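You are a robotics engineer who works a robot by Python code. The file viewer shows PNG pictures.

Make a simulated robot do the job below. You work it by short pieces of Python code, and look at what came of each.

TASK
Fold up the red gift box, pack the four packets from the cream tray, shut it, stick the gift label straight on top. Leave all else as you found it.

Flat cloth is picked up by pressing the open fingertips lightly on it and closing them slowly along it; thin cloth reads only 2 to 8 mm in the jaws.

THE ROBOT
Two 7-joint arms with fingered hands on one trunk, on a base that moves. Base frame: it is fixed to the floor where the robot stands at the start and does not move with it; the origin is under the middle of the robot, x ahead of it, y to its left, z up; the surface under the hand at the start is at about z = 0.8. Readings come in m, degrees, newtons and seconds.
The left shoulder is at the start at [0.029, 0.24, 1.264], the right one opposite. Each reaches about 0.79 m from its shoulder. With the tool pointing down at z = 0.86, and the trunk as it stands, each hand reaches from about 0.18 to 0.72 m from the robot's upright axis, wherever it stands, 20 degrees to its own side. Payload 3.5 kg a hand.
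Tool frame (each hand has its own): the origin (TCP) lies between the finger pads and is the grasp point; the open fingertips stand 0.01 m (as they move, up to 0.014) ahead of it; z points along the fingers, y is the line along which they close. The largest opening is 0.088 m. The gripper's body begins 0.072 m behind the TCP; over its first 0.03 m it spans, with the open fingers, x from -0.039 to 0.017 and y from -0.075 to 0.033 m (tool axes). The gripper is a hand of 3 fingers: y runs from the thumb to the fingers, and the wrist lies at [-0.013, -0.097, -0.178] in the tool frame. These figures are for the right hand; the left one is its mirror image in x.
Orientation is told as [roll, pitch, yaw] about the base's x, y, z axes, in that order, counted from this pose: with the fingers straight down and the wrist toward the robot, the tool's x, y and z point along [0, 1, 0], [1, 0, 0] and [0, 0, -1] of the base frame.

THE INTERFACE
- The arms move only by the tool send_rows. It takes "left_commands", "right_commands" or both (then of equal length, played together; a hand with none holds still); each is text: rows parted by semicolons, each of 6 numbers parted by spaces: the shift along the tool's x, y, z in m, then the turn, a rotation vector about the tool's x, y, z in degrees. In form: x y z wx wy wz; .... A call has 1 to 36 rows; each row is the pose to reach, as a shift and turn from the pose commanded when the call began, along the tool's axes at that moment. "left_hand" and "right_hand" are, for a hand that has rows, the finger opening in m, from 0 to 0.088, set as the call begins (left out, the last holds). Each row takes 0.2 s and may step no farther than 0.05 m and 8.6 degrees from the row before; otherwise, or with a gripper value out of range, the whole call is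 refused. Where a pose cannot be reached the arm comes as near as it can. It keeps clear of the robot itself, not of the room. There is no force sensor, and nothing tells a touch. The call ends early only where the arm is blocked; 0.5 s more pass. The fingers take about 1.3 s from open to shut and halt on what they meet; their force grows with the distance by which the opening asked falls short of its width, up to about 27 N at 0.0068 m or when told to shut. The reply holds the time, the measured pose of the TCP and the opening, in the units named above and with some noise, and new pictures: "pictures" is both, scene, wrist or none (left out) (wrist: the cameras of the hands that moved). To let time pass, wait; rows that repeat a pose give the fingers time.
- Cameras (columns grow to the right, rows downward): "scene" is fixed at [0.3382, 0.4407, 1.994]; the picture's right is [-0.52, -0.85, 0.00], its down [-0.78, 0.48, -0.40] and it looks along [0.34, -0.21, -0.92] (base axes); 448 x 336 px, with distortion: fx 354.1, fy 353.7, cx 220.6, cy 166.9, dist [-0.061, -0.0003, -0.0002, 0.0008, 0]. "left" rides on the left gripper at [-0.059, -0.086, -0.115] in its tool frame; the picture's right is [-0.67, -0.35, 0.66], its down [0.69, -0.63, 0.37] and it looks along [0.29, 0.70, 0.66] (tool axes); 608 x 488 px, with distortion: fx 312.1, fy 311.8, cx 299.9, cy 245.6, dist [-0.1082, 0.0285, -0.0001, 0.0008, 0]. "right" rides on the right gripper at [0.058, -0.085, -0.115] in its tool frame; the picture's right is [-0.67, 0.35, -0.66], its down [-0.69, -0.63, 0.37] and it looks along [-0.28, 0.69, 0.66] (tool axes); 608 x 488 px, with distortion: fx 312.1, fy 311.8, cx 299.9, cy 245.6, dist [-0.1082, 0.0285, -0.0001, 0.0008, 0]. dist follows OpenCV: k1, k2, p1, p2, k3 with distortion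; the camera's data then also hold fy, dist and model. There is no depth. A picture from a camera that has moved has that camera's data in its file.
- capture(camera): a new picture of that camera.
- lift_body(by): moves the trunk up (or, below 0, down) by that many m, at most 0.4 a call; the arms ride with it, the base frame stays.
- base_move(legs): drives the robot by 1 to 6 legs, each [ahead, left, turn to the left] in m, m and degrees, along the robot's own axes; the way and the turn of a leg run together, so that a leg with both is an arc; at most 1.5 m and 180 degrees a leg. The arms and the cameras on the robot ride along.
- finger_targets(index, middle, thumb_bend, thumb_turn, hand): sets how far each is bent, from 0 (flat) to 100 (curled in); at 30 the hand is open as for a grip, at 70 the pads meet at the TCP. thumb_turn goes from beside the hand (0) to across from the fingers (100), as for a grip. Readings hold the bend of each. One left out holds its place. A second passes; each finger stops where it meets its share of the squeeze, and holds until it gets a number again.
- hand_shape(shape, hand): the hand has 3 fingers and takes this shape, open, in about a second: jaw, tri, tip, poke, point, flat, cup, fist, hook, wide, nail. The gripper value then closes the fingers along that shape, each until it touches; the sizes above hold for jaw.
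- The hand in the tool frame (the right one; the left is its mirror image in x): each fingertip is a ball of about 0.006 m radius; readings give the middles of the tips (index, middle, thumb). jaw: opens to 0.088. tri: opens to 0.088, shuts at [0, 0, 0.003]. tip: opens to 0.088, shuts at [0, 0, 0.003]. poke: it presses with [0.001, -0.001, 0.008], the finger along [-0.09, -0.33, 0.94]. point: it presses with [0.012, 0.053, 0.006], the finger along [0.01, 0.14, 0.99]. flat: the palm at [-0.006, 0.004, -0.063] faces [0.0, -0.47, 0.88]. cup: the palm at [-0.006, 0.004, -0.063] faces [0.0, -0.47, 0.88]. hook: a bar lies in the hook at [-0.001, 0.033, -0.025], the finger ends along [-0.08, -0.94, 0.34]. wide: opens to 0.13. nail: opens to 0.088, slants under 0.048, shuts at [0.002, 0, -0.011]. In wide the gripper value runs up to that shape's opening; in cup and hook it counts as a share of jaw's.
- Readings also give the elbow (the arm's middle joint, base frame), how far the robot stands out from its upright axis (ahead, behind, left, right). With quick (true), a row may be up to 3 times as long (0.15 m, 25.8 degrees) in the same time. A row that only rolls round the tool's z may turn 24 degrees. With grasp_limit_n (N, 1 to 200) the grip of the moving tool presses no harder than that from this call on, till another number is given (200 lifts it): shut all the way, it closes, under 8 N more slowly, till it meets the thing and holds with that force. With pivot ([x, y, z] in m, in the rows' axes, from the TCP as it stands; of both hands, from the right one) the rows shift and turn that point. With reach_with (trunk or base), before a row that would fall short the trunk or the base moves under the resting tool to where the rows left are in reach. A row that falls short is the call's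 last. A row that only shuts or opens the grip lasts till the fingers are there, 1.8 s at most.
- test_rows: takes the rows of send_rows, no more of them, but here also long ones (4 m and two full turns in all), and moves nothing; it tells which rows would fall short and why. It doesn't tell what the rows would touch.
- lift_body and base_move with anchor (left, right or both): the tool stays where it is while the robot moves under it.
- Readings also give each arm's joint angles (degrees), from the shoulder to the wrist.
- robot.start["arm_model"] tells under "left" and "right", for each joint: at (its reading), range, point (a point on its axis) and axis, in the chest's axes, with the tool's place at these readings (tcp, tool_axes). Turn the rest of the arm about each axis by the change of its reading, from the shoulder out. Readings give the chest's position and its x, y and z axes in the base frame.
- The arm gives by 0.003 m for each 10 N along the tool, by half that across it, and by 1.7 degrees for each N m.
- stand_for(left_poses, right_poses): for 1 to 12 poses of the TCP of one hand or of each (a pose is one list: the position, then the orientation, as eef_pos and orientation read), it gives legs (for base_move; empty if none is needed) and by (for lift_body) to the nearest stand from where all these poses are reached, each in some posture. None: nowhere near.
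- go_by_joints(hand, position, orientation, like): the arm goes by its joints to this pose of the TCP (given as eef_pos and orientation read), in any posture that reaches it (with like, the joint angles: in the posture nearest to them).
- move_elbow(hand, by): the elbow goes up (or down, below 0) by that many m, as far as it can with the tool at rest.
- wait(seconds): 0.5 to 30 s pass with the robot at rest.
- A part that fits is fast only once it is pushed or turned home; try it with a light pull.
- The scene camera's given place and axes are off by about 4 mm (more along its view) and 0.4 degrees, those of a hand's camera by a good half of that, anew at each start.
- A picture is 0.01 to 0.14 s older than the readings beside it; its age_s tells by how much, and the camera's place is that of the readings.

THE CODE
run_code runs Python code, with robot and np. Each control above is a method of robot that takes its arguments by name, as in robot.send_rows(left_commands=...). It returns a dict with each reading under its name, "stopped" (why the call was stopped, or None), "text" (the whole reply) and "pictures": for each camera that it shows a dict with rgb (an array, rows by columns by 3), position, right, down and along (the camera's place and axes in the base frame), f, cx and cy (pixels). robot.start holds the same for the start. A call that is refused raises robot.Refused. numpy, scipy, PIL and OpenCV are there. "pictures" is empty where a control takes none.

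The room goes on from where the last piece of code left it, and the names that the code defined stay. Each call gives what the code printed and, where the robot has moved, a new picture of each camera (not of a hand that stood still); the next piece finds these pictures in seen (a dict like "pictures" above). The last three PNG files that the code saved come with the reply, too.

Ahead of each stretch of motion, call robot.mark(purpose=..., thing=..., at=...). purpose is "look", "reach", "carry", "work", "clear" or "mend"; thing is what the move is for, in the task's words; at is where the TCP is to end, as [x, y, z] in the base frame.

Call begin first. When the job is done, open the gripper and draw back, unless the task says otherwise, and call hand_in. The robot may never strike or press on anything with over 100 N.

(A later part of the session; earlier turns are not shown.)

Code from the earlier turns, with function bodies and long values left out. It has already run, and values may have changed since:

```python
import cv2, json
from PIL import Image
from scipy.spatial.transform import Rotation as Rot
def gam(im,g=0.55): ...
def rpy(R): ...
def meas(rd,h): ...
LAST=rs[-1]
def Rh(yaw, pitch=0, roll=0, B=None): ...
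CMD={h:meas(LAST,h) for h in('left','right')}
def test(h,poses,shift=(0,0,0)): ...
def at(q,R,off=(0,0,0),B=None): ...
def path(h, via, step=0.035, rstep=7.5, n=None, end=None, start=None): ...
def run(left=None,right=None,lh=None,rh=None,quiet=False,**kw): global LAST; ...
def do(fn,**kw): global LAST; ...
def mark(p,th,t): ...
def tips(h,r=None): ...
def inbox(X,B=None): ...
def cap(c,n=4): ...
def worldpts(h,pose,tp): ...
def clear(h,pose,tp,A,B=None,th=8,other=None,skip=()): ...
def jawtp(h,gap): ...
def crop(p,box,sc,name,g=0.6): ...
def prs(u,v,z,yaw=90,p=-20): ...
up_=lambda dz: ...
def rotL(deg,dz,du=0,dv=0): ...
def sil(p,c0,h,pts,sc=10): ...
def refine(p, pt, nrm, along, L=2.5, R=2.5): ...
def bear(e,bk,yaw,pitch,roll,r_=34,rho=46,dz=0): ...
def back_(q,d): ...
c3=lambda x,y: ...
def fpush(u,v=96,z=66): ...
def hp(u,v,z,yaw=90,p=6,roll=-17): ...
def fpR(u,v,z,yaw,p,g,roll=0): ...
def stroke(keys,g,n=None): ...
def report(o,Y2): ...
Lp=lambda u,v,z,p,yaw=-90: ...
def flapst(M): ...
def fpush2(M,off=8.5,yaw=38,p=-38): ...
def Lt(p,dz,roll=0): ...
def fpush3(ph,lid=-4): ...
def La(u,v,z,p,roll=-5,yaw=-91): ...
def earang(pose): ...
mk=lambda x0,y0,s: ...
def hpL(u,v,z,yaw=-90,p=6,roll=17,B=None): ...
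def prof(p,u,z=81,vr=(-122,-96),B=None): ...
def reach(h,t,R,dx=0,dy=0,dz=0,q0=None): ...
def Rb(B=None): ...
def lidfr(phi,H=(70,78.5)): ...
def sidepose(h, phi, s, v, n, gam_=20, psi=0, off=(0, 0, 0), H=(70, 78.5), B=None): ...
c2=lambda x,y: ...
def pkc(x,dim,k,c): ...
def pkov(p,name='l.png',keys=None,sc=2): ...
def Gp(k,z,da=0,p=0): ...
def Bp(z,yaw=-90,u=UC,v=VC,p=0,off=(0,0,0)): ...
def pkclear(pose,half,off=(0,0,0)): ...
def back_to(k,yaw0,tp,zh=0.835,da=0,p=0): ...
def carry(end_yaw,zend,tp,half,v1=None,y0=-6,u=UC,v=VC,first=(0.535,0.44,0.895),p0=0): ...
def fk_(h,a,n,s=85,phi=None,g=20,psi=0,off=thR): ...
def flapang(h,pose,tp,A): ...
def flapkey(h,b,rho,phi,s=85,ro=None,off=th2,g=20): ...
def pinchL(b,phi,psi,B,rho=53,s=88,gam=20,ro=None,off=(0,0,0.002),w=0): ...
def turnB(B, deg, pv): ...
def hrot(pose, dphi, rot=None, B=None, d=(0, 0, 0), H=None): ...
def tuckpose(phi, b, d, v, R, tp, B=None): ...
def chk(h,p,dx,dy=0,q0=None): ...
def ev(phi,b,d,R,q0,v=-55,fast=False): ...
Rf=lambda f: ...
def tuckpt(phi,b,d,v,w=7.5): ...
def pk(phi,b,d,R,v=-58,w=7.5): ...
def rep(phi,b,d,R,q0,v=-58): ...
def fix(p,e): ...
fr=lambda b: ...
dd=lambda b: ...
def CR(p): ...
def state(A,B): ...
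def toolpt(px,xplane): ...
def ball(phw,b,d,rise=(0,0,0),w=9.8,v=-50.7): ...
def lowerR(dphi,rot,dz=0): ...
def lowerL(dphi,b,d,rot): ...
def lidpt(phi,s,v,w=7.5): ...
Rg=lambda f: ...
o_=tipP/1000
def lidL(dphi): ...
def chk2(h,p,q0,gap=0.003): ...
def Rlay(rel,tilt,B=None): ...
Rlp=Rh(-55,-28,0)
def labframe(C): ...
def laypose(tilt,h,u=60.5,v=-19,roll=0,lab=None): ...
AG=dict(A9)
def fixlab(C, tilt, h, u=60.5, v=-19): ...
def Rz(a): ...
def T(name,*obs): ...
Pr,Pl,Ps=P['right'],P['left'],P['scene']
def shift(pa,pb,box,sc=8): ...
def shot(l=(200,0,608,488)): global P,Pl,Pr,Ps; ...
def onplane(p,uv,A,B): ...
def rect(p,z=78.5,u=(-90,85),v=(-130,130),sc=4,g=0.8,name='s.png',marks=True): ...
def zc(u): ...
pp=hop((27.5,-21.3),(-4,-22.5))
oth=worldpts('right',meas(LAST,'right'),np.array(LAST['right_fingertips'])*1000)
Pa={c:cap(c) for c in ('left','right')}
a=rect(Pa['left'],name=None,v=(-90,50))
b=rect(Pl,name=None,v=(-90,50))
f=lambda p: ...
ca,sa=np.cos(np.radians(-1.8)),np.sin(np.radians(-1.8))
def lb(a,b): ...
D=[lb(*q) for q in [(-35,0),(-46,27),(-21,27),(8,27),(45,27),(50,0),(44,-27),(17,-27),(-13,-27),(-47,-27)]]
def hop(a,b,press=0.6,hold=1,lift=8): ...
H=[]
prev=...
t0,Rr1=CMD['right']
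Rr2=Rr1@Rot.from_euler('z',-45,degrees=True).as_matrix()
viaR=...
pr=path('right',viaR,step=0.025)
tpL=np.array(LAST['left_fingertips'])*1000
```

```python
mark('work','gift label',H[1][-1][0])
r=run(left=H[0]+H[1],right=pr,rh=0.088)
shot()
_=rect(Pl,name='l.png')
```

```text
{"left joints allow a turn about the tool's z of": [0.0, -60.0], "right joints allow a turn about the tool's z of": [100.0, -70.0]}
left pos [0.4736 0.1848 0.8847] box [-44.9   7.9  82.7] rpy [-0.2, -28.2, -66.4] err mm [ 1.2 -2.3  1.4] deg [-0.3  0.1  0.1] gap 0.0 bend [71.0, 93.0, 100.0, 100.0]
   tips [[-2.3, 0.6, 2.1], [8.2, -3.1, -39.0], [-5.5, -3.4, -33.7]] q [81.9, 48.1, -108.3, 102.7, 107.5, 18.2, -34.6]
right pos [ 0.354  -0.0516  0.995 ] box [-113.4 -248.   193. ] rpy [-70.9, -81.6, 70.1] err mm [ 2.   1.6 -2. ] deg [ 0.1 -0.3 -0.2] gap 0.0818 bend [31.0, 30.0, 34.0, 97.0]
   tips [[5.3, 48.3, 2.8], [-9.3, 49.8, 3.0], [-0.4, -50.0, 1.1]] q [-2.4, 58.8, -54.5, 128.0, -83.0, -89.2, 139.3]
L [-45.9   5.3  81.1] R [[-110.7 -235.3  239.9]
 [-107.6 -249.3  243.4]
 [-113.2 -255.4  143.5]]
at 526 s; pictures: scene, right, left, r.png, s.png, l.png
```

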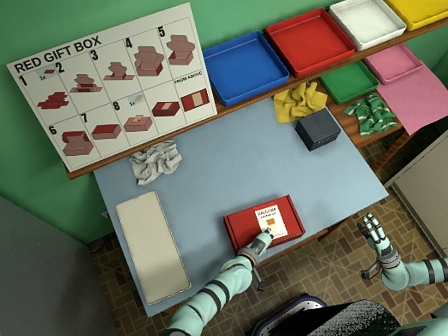

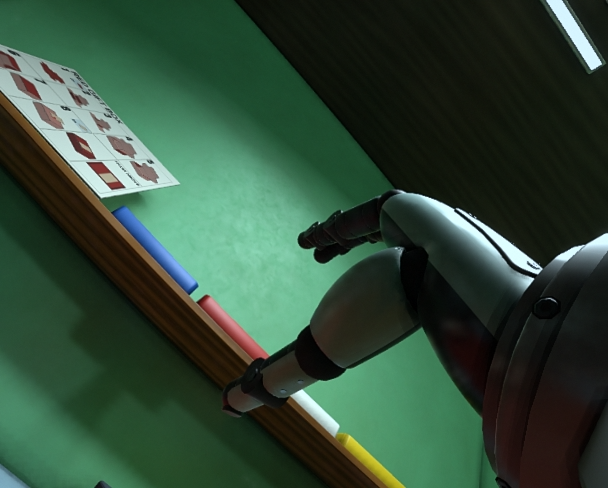

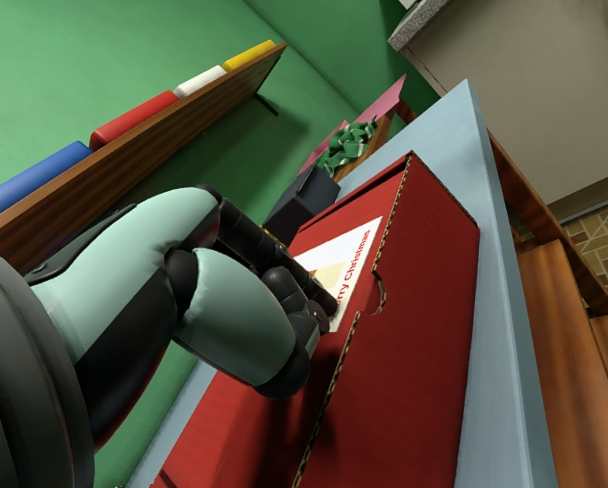

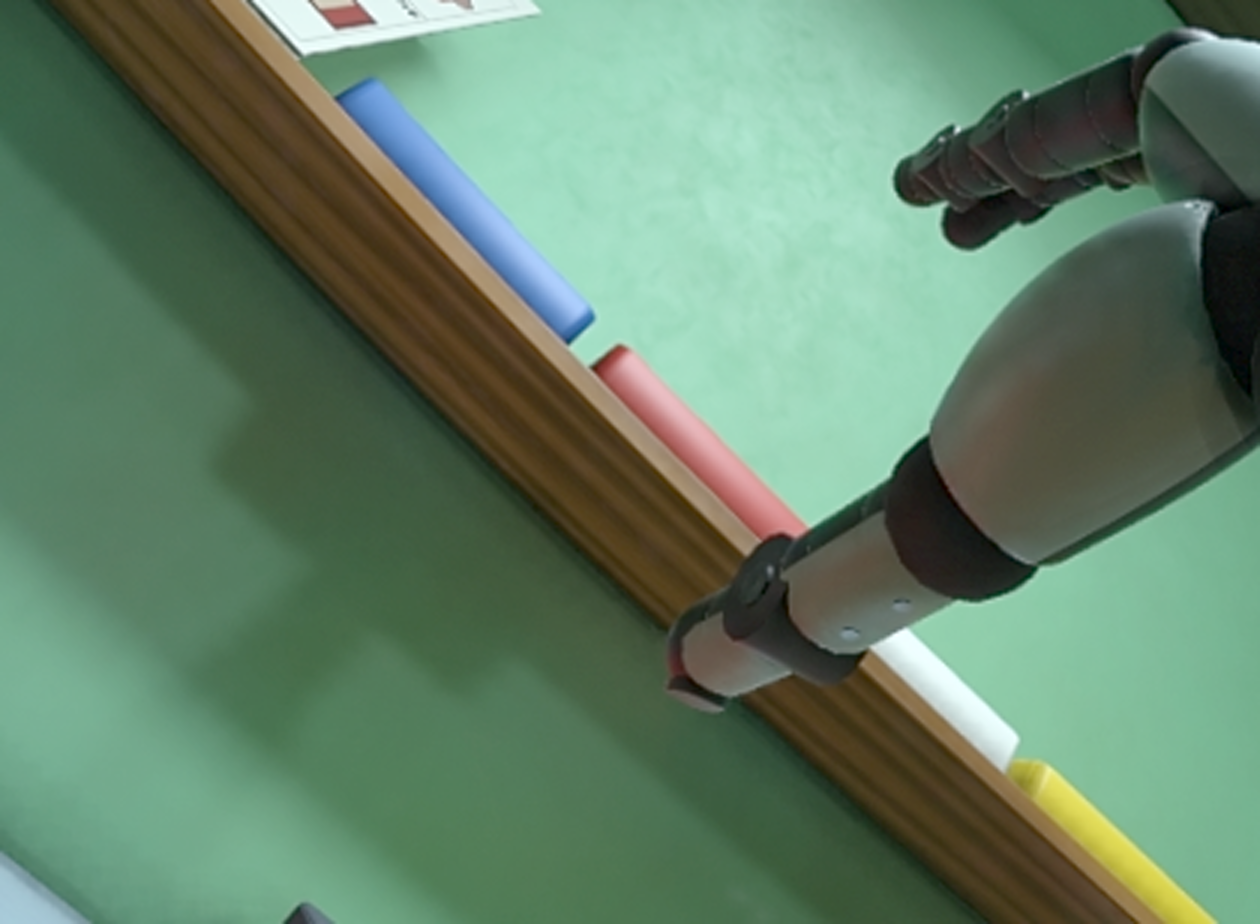

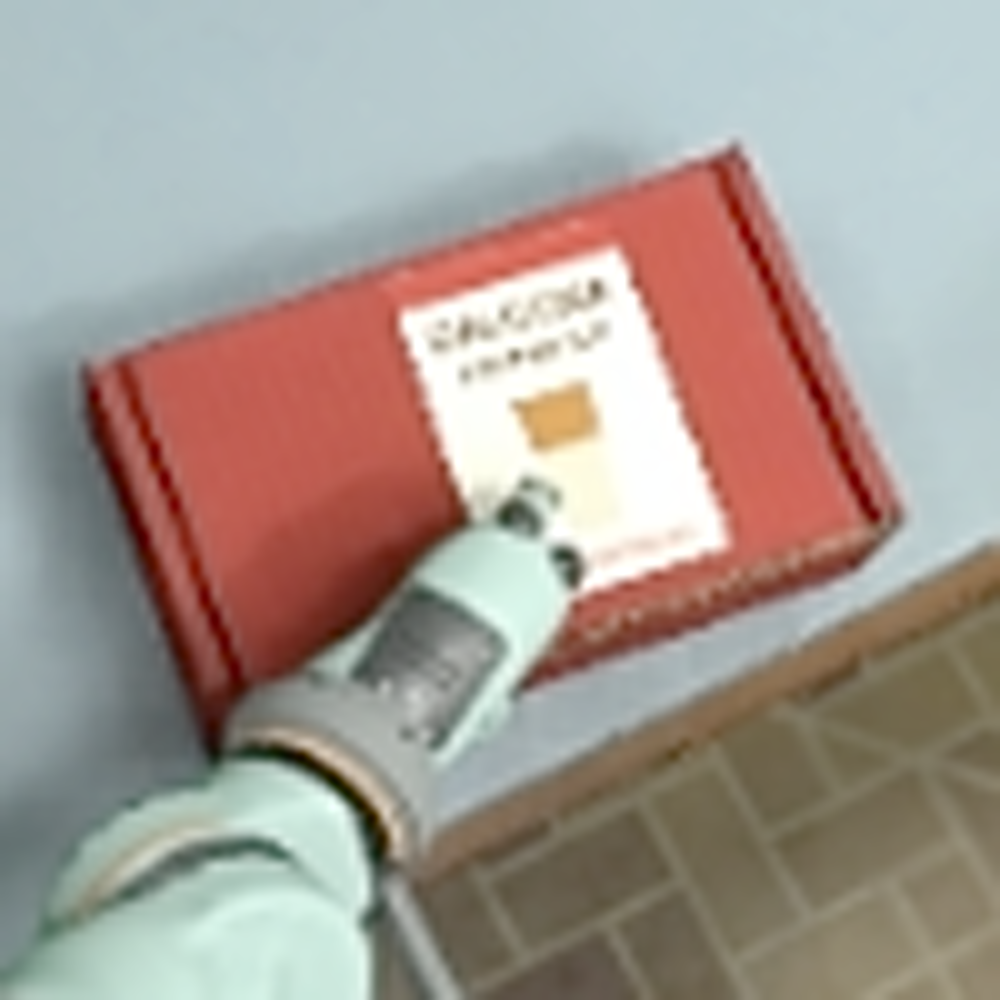

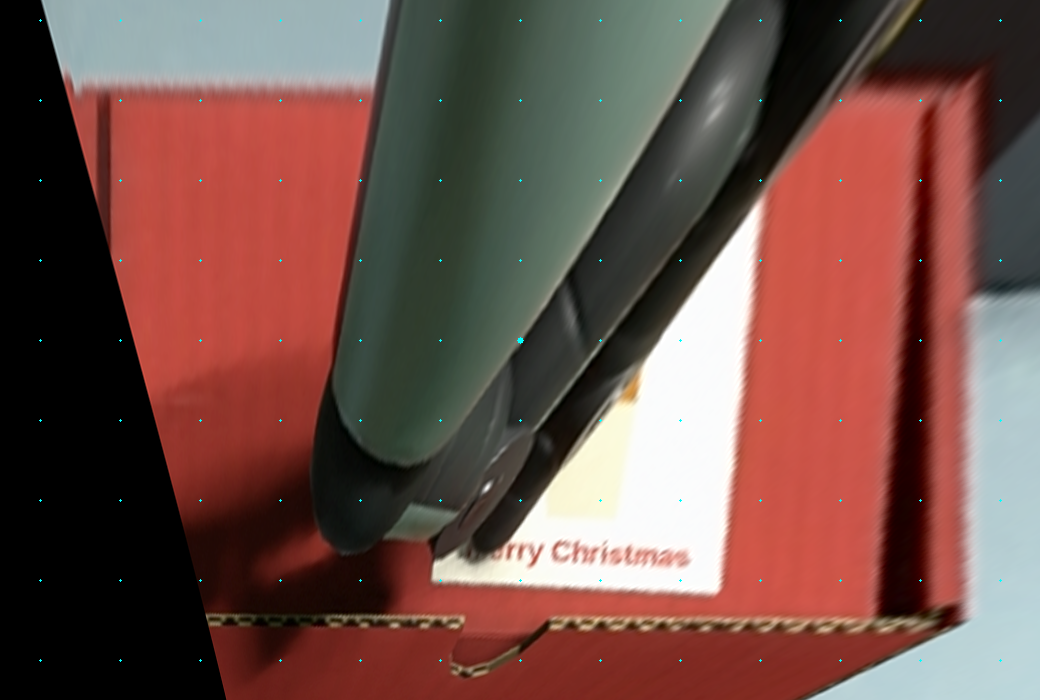

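```python
mark('work','gift label',H[5][-1][0])
r=run(left=sum(H[2:6],[]))
P={c:cap(c) for c in ('left','scene')};Pl,Ps=P['left'],P['scene']
crop(Ps,(215,180,315,280),10,'s.png');_=rect(Pl,name='l.png');print(inbox(tips('left'))[0])
```

```text
{"left joints allow a turn about the tool's z of": [70.0, 0.0]}
left pos [0.5617 0.1355 0.8871] box [ 51.5 -22.2  85.1] rpy [-0.2, -28.3, -66.6] err mm [ 2.4 -2.7  1. ] deg [-0.3  0.  -0.1] gap 0.0 bend [71.0, 93.0, 100.0, 100.0]
   tips [[-1.7, -0.2, 3.2], [8.2, -3.1, -39.0], [-5.5, -3.4, -33.7]] q [61.8, 33.0, -68.8, 77.1, 109.5, -19.5, -36.9]
[ 50.9 -24.3  82.2]
at 531 s; pictures: scene, left, s.png, l.png
```

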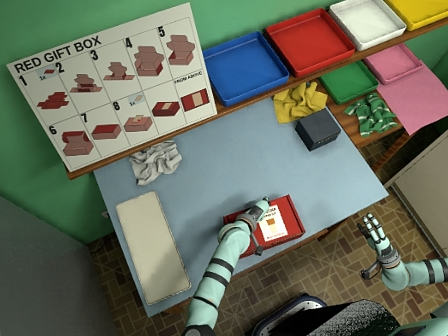

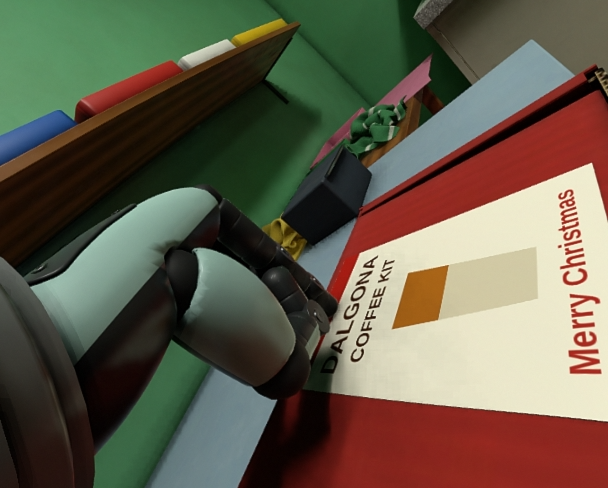

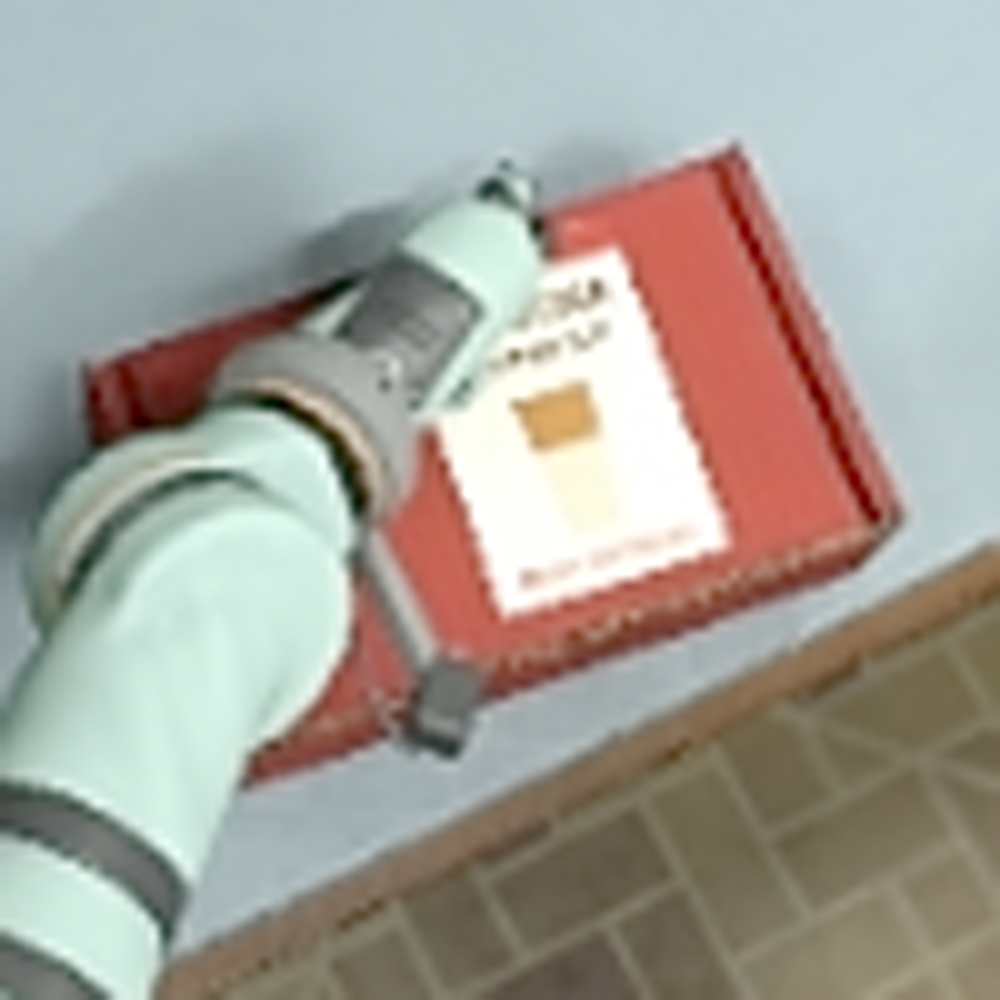

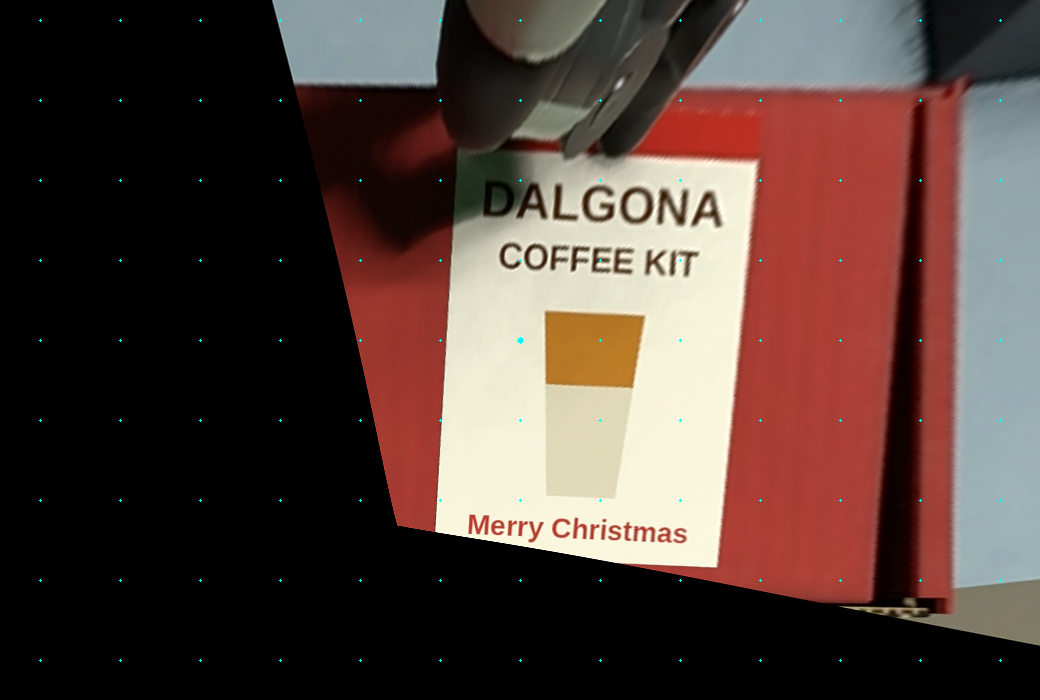

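```python
mark('work','gift label',H[9][-1][0])
r=run(left=sum(H[6:],[]))
P={c:cap(c) for c in ('left','scene')};Pl,Ps=P['left'],P['scene']
crop(Ps,(215,180,315,280),10,'s.png');crop(Pl,(150,0,608,488),2,'l.png',g=0.55);print(inbox(tips('left'))[0])
```

```text
{"left joints allow a turn about the tool's z of": [10.0, -270.0]}
left pos [0.4613 0.1318 0.8838] box [-46.  -46.5  81.8] rpy [-0.1, -28.3, -66.6] err mm [ 2.6 -3.   0.6] deg [-0.3 -0.  -0. ] gap 0.0 bend [71.0, 93.0, 100.0, 100.0]
   tips [[-2.2, 0.2, 2.6], [8.2, -3.1, -39.0], [-5.5, -3.4, -33.7]] q [90.8, 37.3, -117.6, 102.3, 118.9, 29.7, -42.1]
[-47.  -48.9  79.6]
at 537 s; pictures: scene, left, s.png, l.png
```

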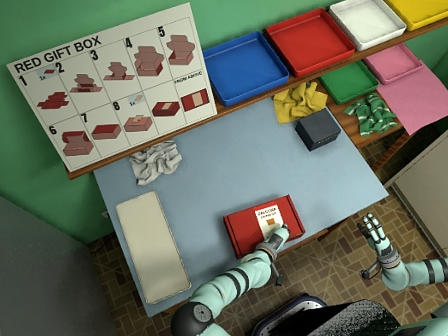

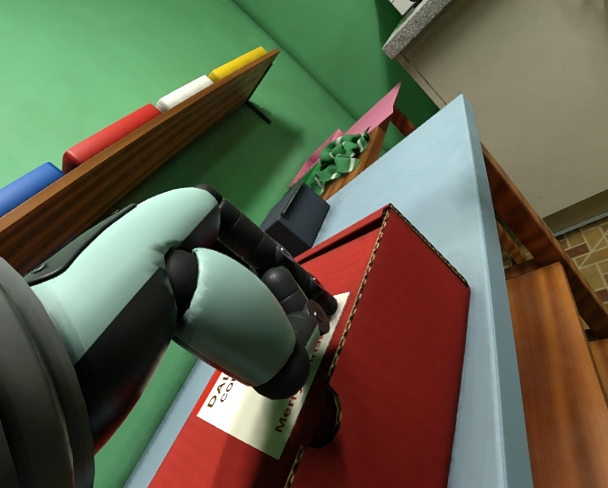

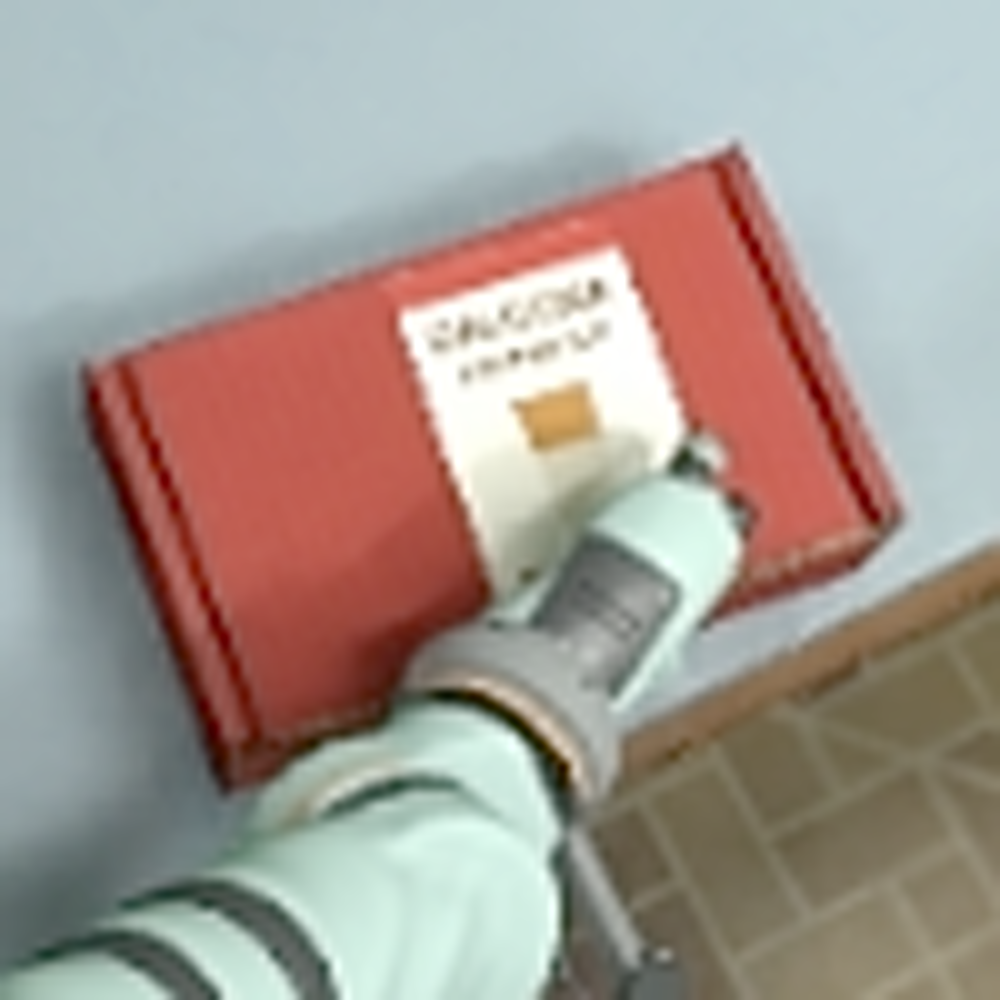

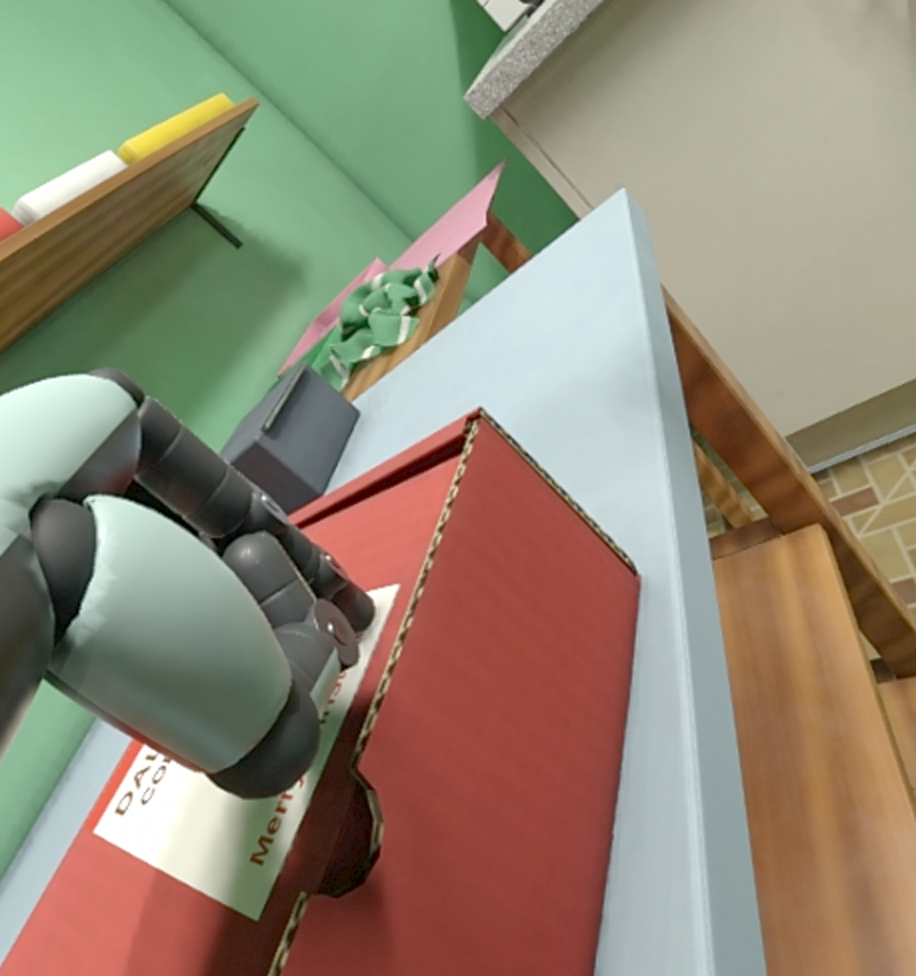

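```python
q=D[-1]
via=[at((q[0],q[1],100),Rlp,o_),at((-50,-10,145),Rlp,o_),at((-70,90,190),Rh(-45,-28,0),o_),at((-100,190,215),Rh(-35,-28,0),o_)]
pp=path('left',via[:1],step=0.01)+path('left',via[1:],step=0.035,start=via[0])
print(len(pp),test('left',pp))
mark('clear','gift label',via[-1][0])
r=run(left=pp)
if not r['stopped']: r=do('hand_shape',shape='jaw',hand='left')
print(LAST['text'])
P={c:cap(c,8) for c in ('left','scene')};Pl,Ps=P['left'],P['scene']
crop(Ps,(215,180,315,280),10,'s.png',g=0.9);crop(Pl,(0,0,608,488),2,'l.png',g=0.6);_=rect(Ps,z=77,name='r.png',g=1.0)
```

```text
11 ['every row is in reach']
{"left joints allow a turn about the tool's z of": [0.0, -50.0]}
left pos [0.4531 0.3768 1.0203] box [-104.4  191.6  218.3] rpy [-0.1, -28.2, -47.1] err mm [-2.9 -0.9  1.6] deg [-0.2 -0.1 -0.3] gap 0.0 bend [71.0, 93.0, 100.0, 100.0]
   tips [[-1.9, 0.1, 2.2], [8.2, -3.1, -39.0], [-5.5, -3.4, -33.7]] q [103.9, 91.3, -123.7, 129.5, 114.4, 13.6, -31.7]
clock: 542.9
left_eef_pos: [0.4529, 0.3765, 1.0208]
left_orientation: [-0.2, -28.1, -47.2]
left_finger_gap: 0.0812
left_shape: jaw
left_bend: [31.0, 35.0, 33.0, 97.0]
left_fingertips: [[-0.0052, 0.0484, 0.0025], [0.0097, 0.0448, 0.0036], [0.0, -0.0468, 0.0018]]
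left_joint angles: [104.0, 91.3, -123.8, 129.6, 114.5, 13.6, -31.8]
left_elbow: [0.1878, 0.683, 1.3027]
right_eef_pos: [0.3521, -0.0497, 0.9948]
right_orientation: [-71.0, -81.5, 70.3]
right_finger_gap: 0.0818
right_shape: jaw
right_bend: [31.0, 30.0, 34.0, 97.0]
right_fingertips: [[0.0053, 0.0483, 0.0028], [-0.0093, 0.0498, 0.003], [-0.0004, -0.05, 0.0011]]
right_joint angles: [-2.3, 58.9, -54.4, 128.2, -82.9, -89.1, 139.2]
right_elbow: [0.0438, -0.3038, 1.0146]
trunk travel left (down, up): [-0.272, 0.183]
robot x, y, heading: [0.0111, 0.1832, -0.0]
stands out: [0.487, 0.253, 0.578, 0.558]
chest position: [0.011, 0.1805, 1.197]
chest axes: [[0.9959, -0.003, -0.0909], [0.003, 1.0, -0.0001], [0.0909, -0.0001, 0.9959]]
at 544 s; pictures: scene, left, s.png, l.png, r.png
```

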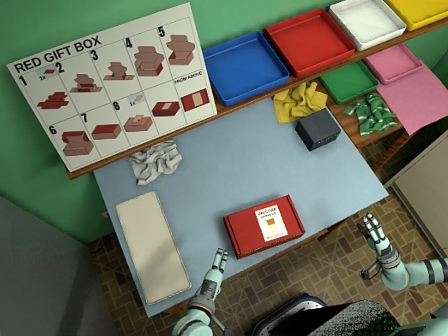

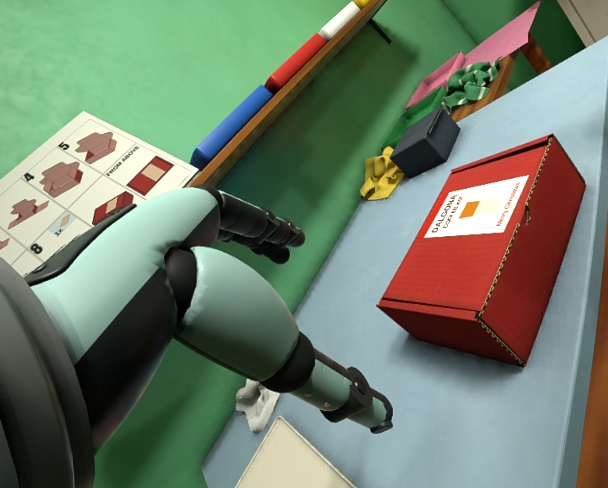

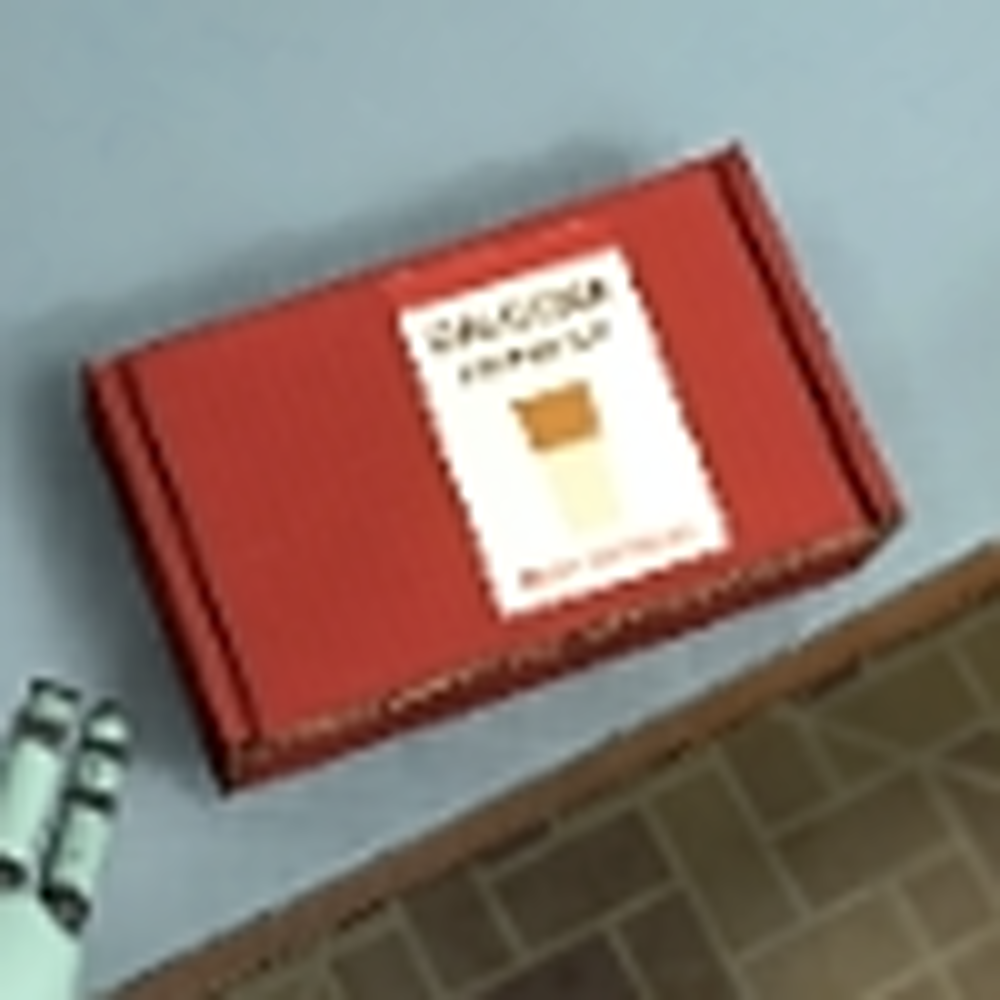

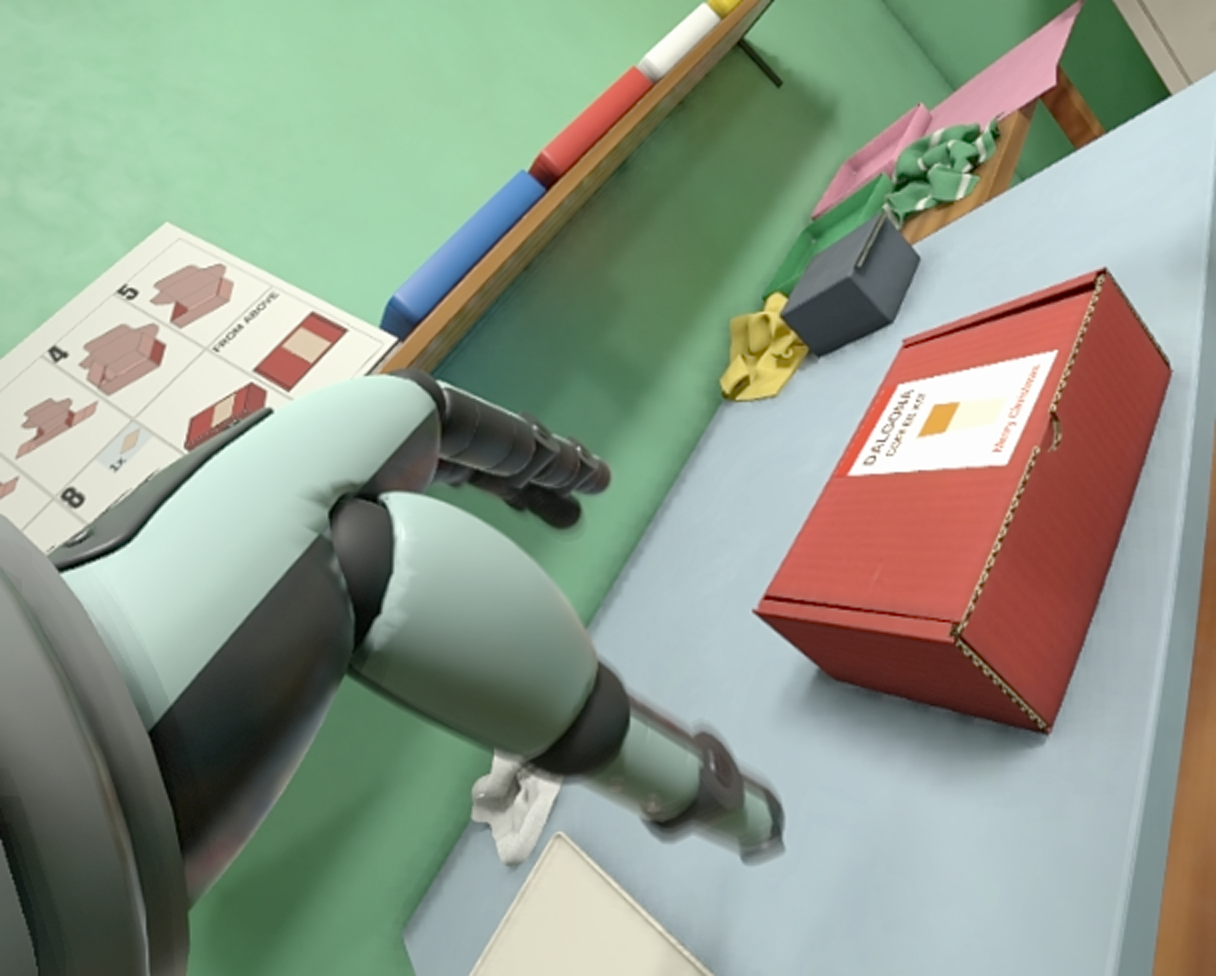

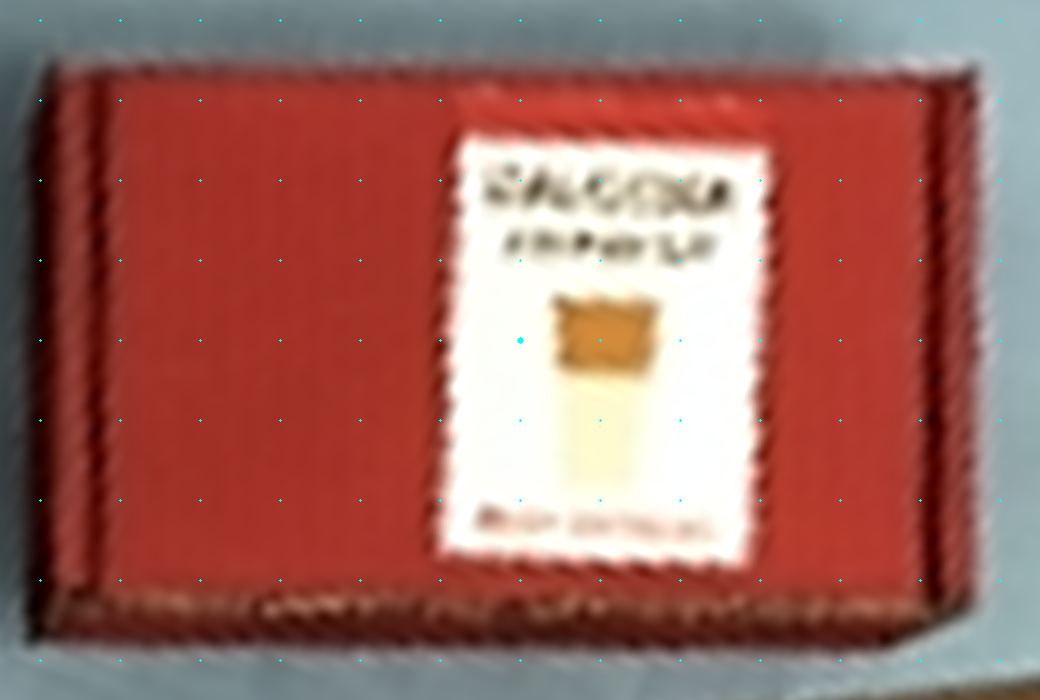

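```python
Ps=cap('scene',16);Pl=cap('left',8)
im=rect(Ps,z=76.5,name=None,g=1.0,marks=False).astype(float)
def edgefit(im,ch,xs,ys,axis,sign):
    a=im[ys[0]:ys[1],xs[0]:xs[1],ch]
    if axis==0: a=a.T
    d=np.maximum(sign*np.diff(a,axis=1),0)**3;e=(d*np.arange(d.shape[1])).sum(1)/d.sum(1)
    k=np.polyfit(np.arange(len(e)),e,1);return round(float(np.degrees(np.arctan(k[0]))),2),round(float(e.mean()+(ys[0] if axis==0 else xs[0])),1)
print('label L',edgefit(im,1,(420,480),(160,530),1,1),'R',edgefit(im,1,(735,800),(170,540),1,-1))
print('label near',edgefit(im,1,(460,730),(545,585),0,-1),'stripe',edgefit(im,1,(480,750),(115,160),0,1))
print('box back',edgefit(im,1,(130,900),(50,90),0,-1),'box front foot',edgefit(im,2,(80,850),(625,670),0,1))
s0=robot.start['pictures']['scene']['rgb']
Image.fromarray(cv2.resize(np.hstack([s0,Ps['rgb'].astype(np.uint8)]),None,fx=2,fy=2,interpolation=cv2.INTER_CUBIC)).save('s.png')
crop(Pl,(365,120,600,380),4,'l.png',g=0.65)
```

```text
label L (-2.91, 450.3) R (-2.83, 758.8)
label near (2.19, 558.5) stripe (1.95, 142.4)
box back (0.74, 67.4) box front foot (0.42, 647.5)
at 547 s; pictures: s.png, l.png
```

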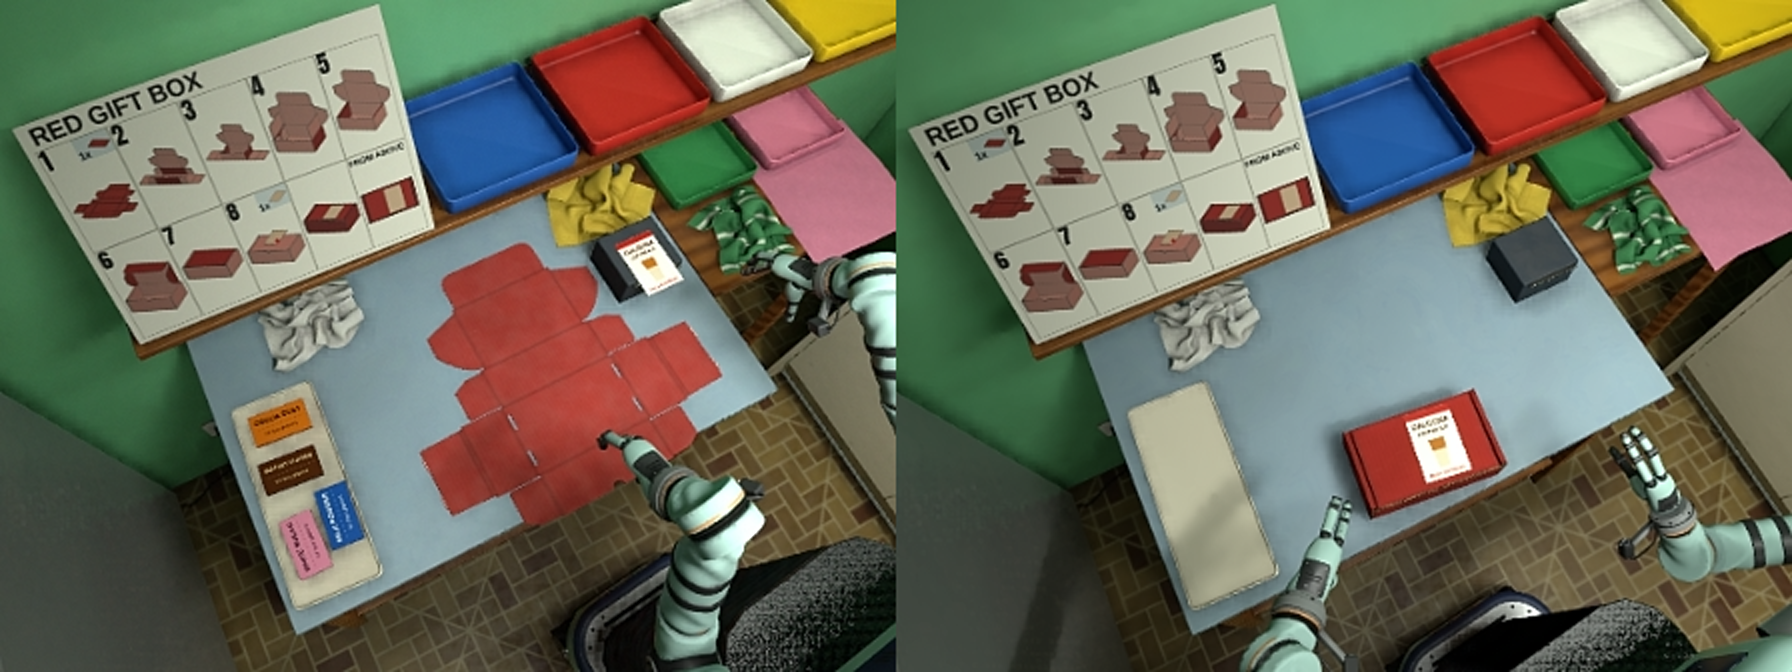

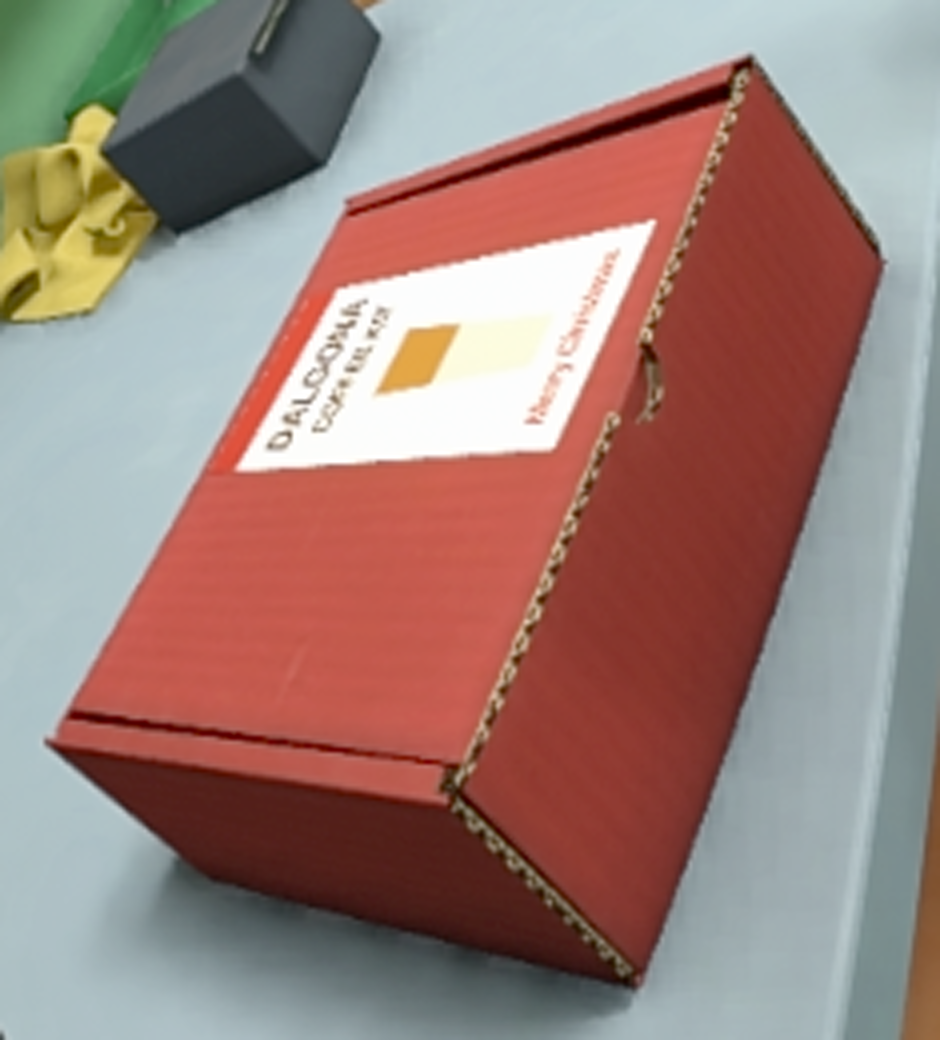

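Request:
hand_in()

```text
Handed in.
```

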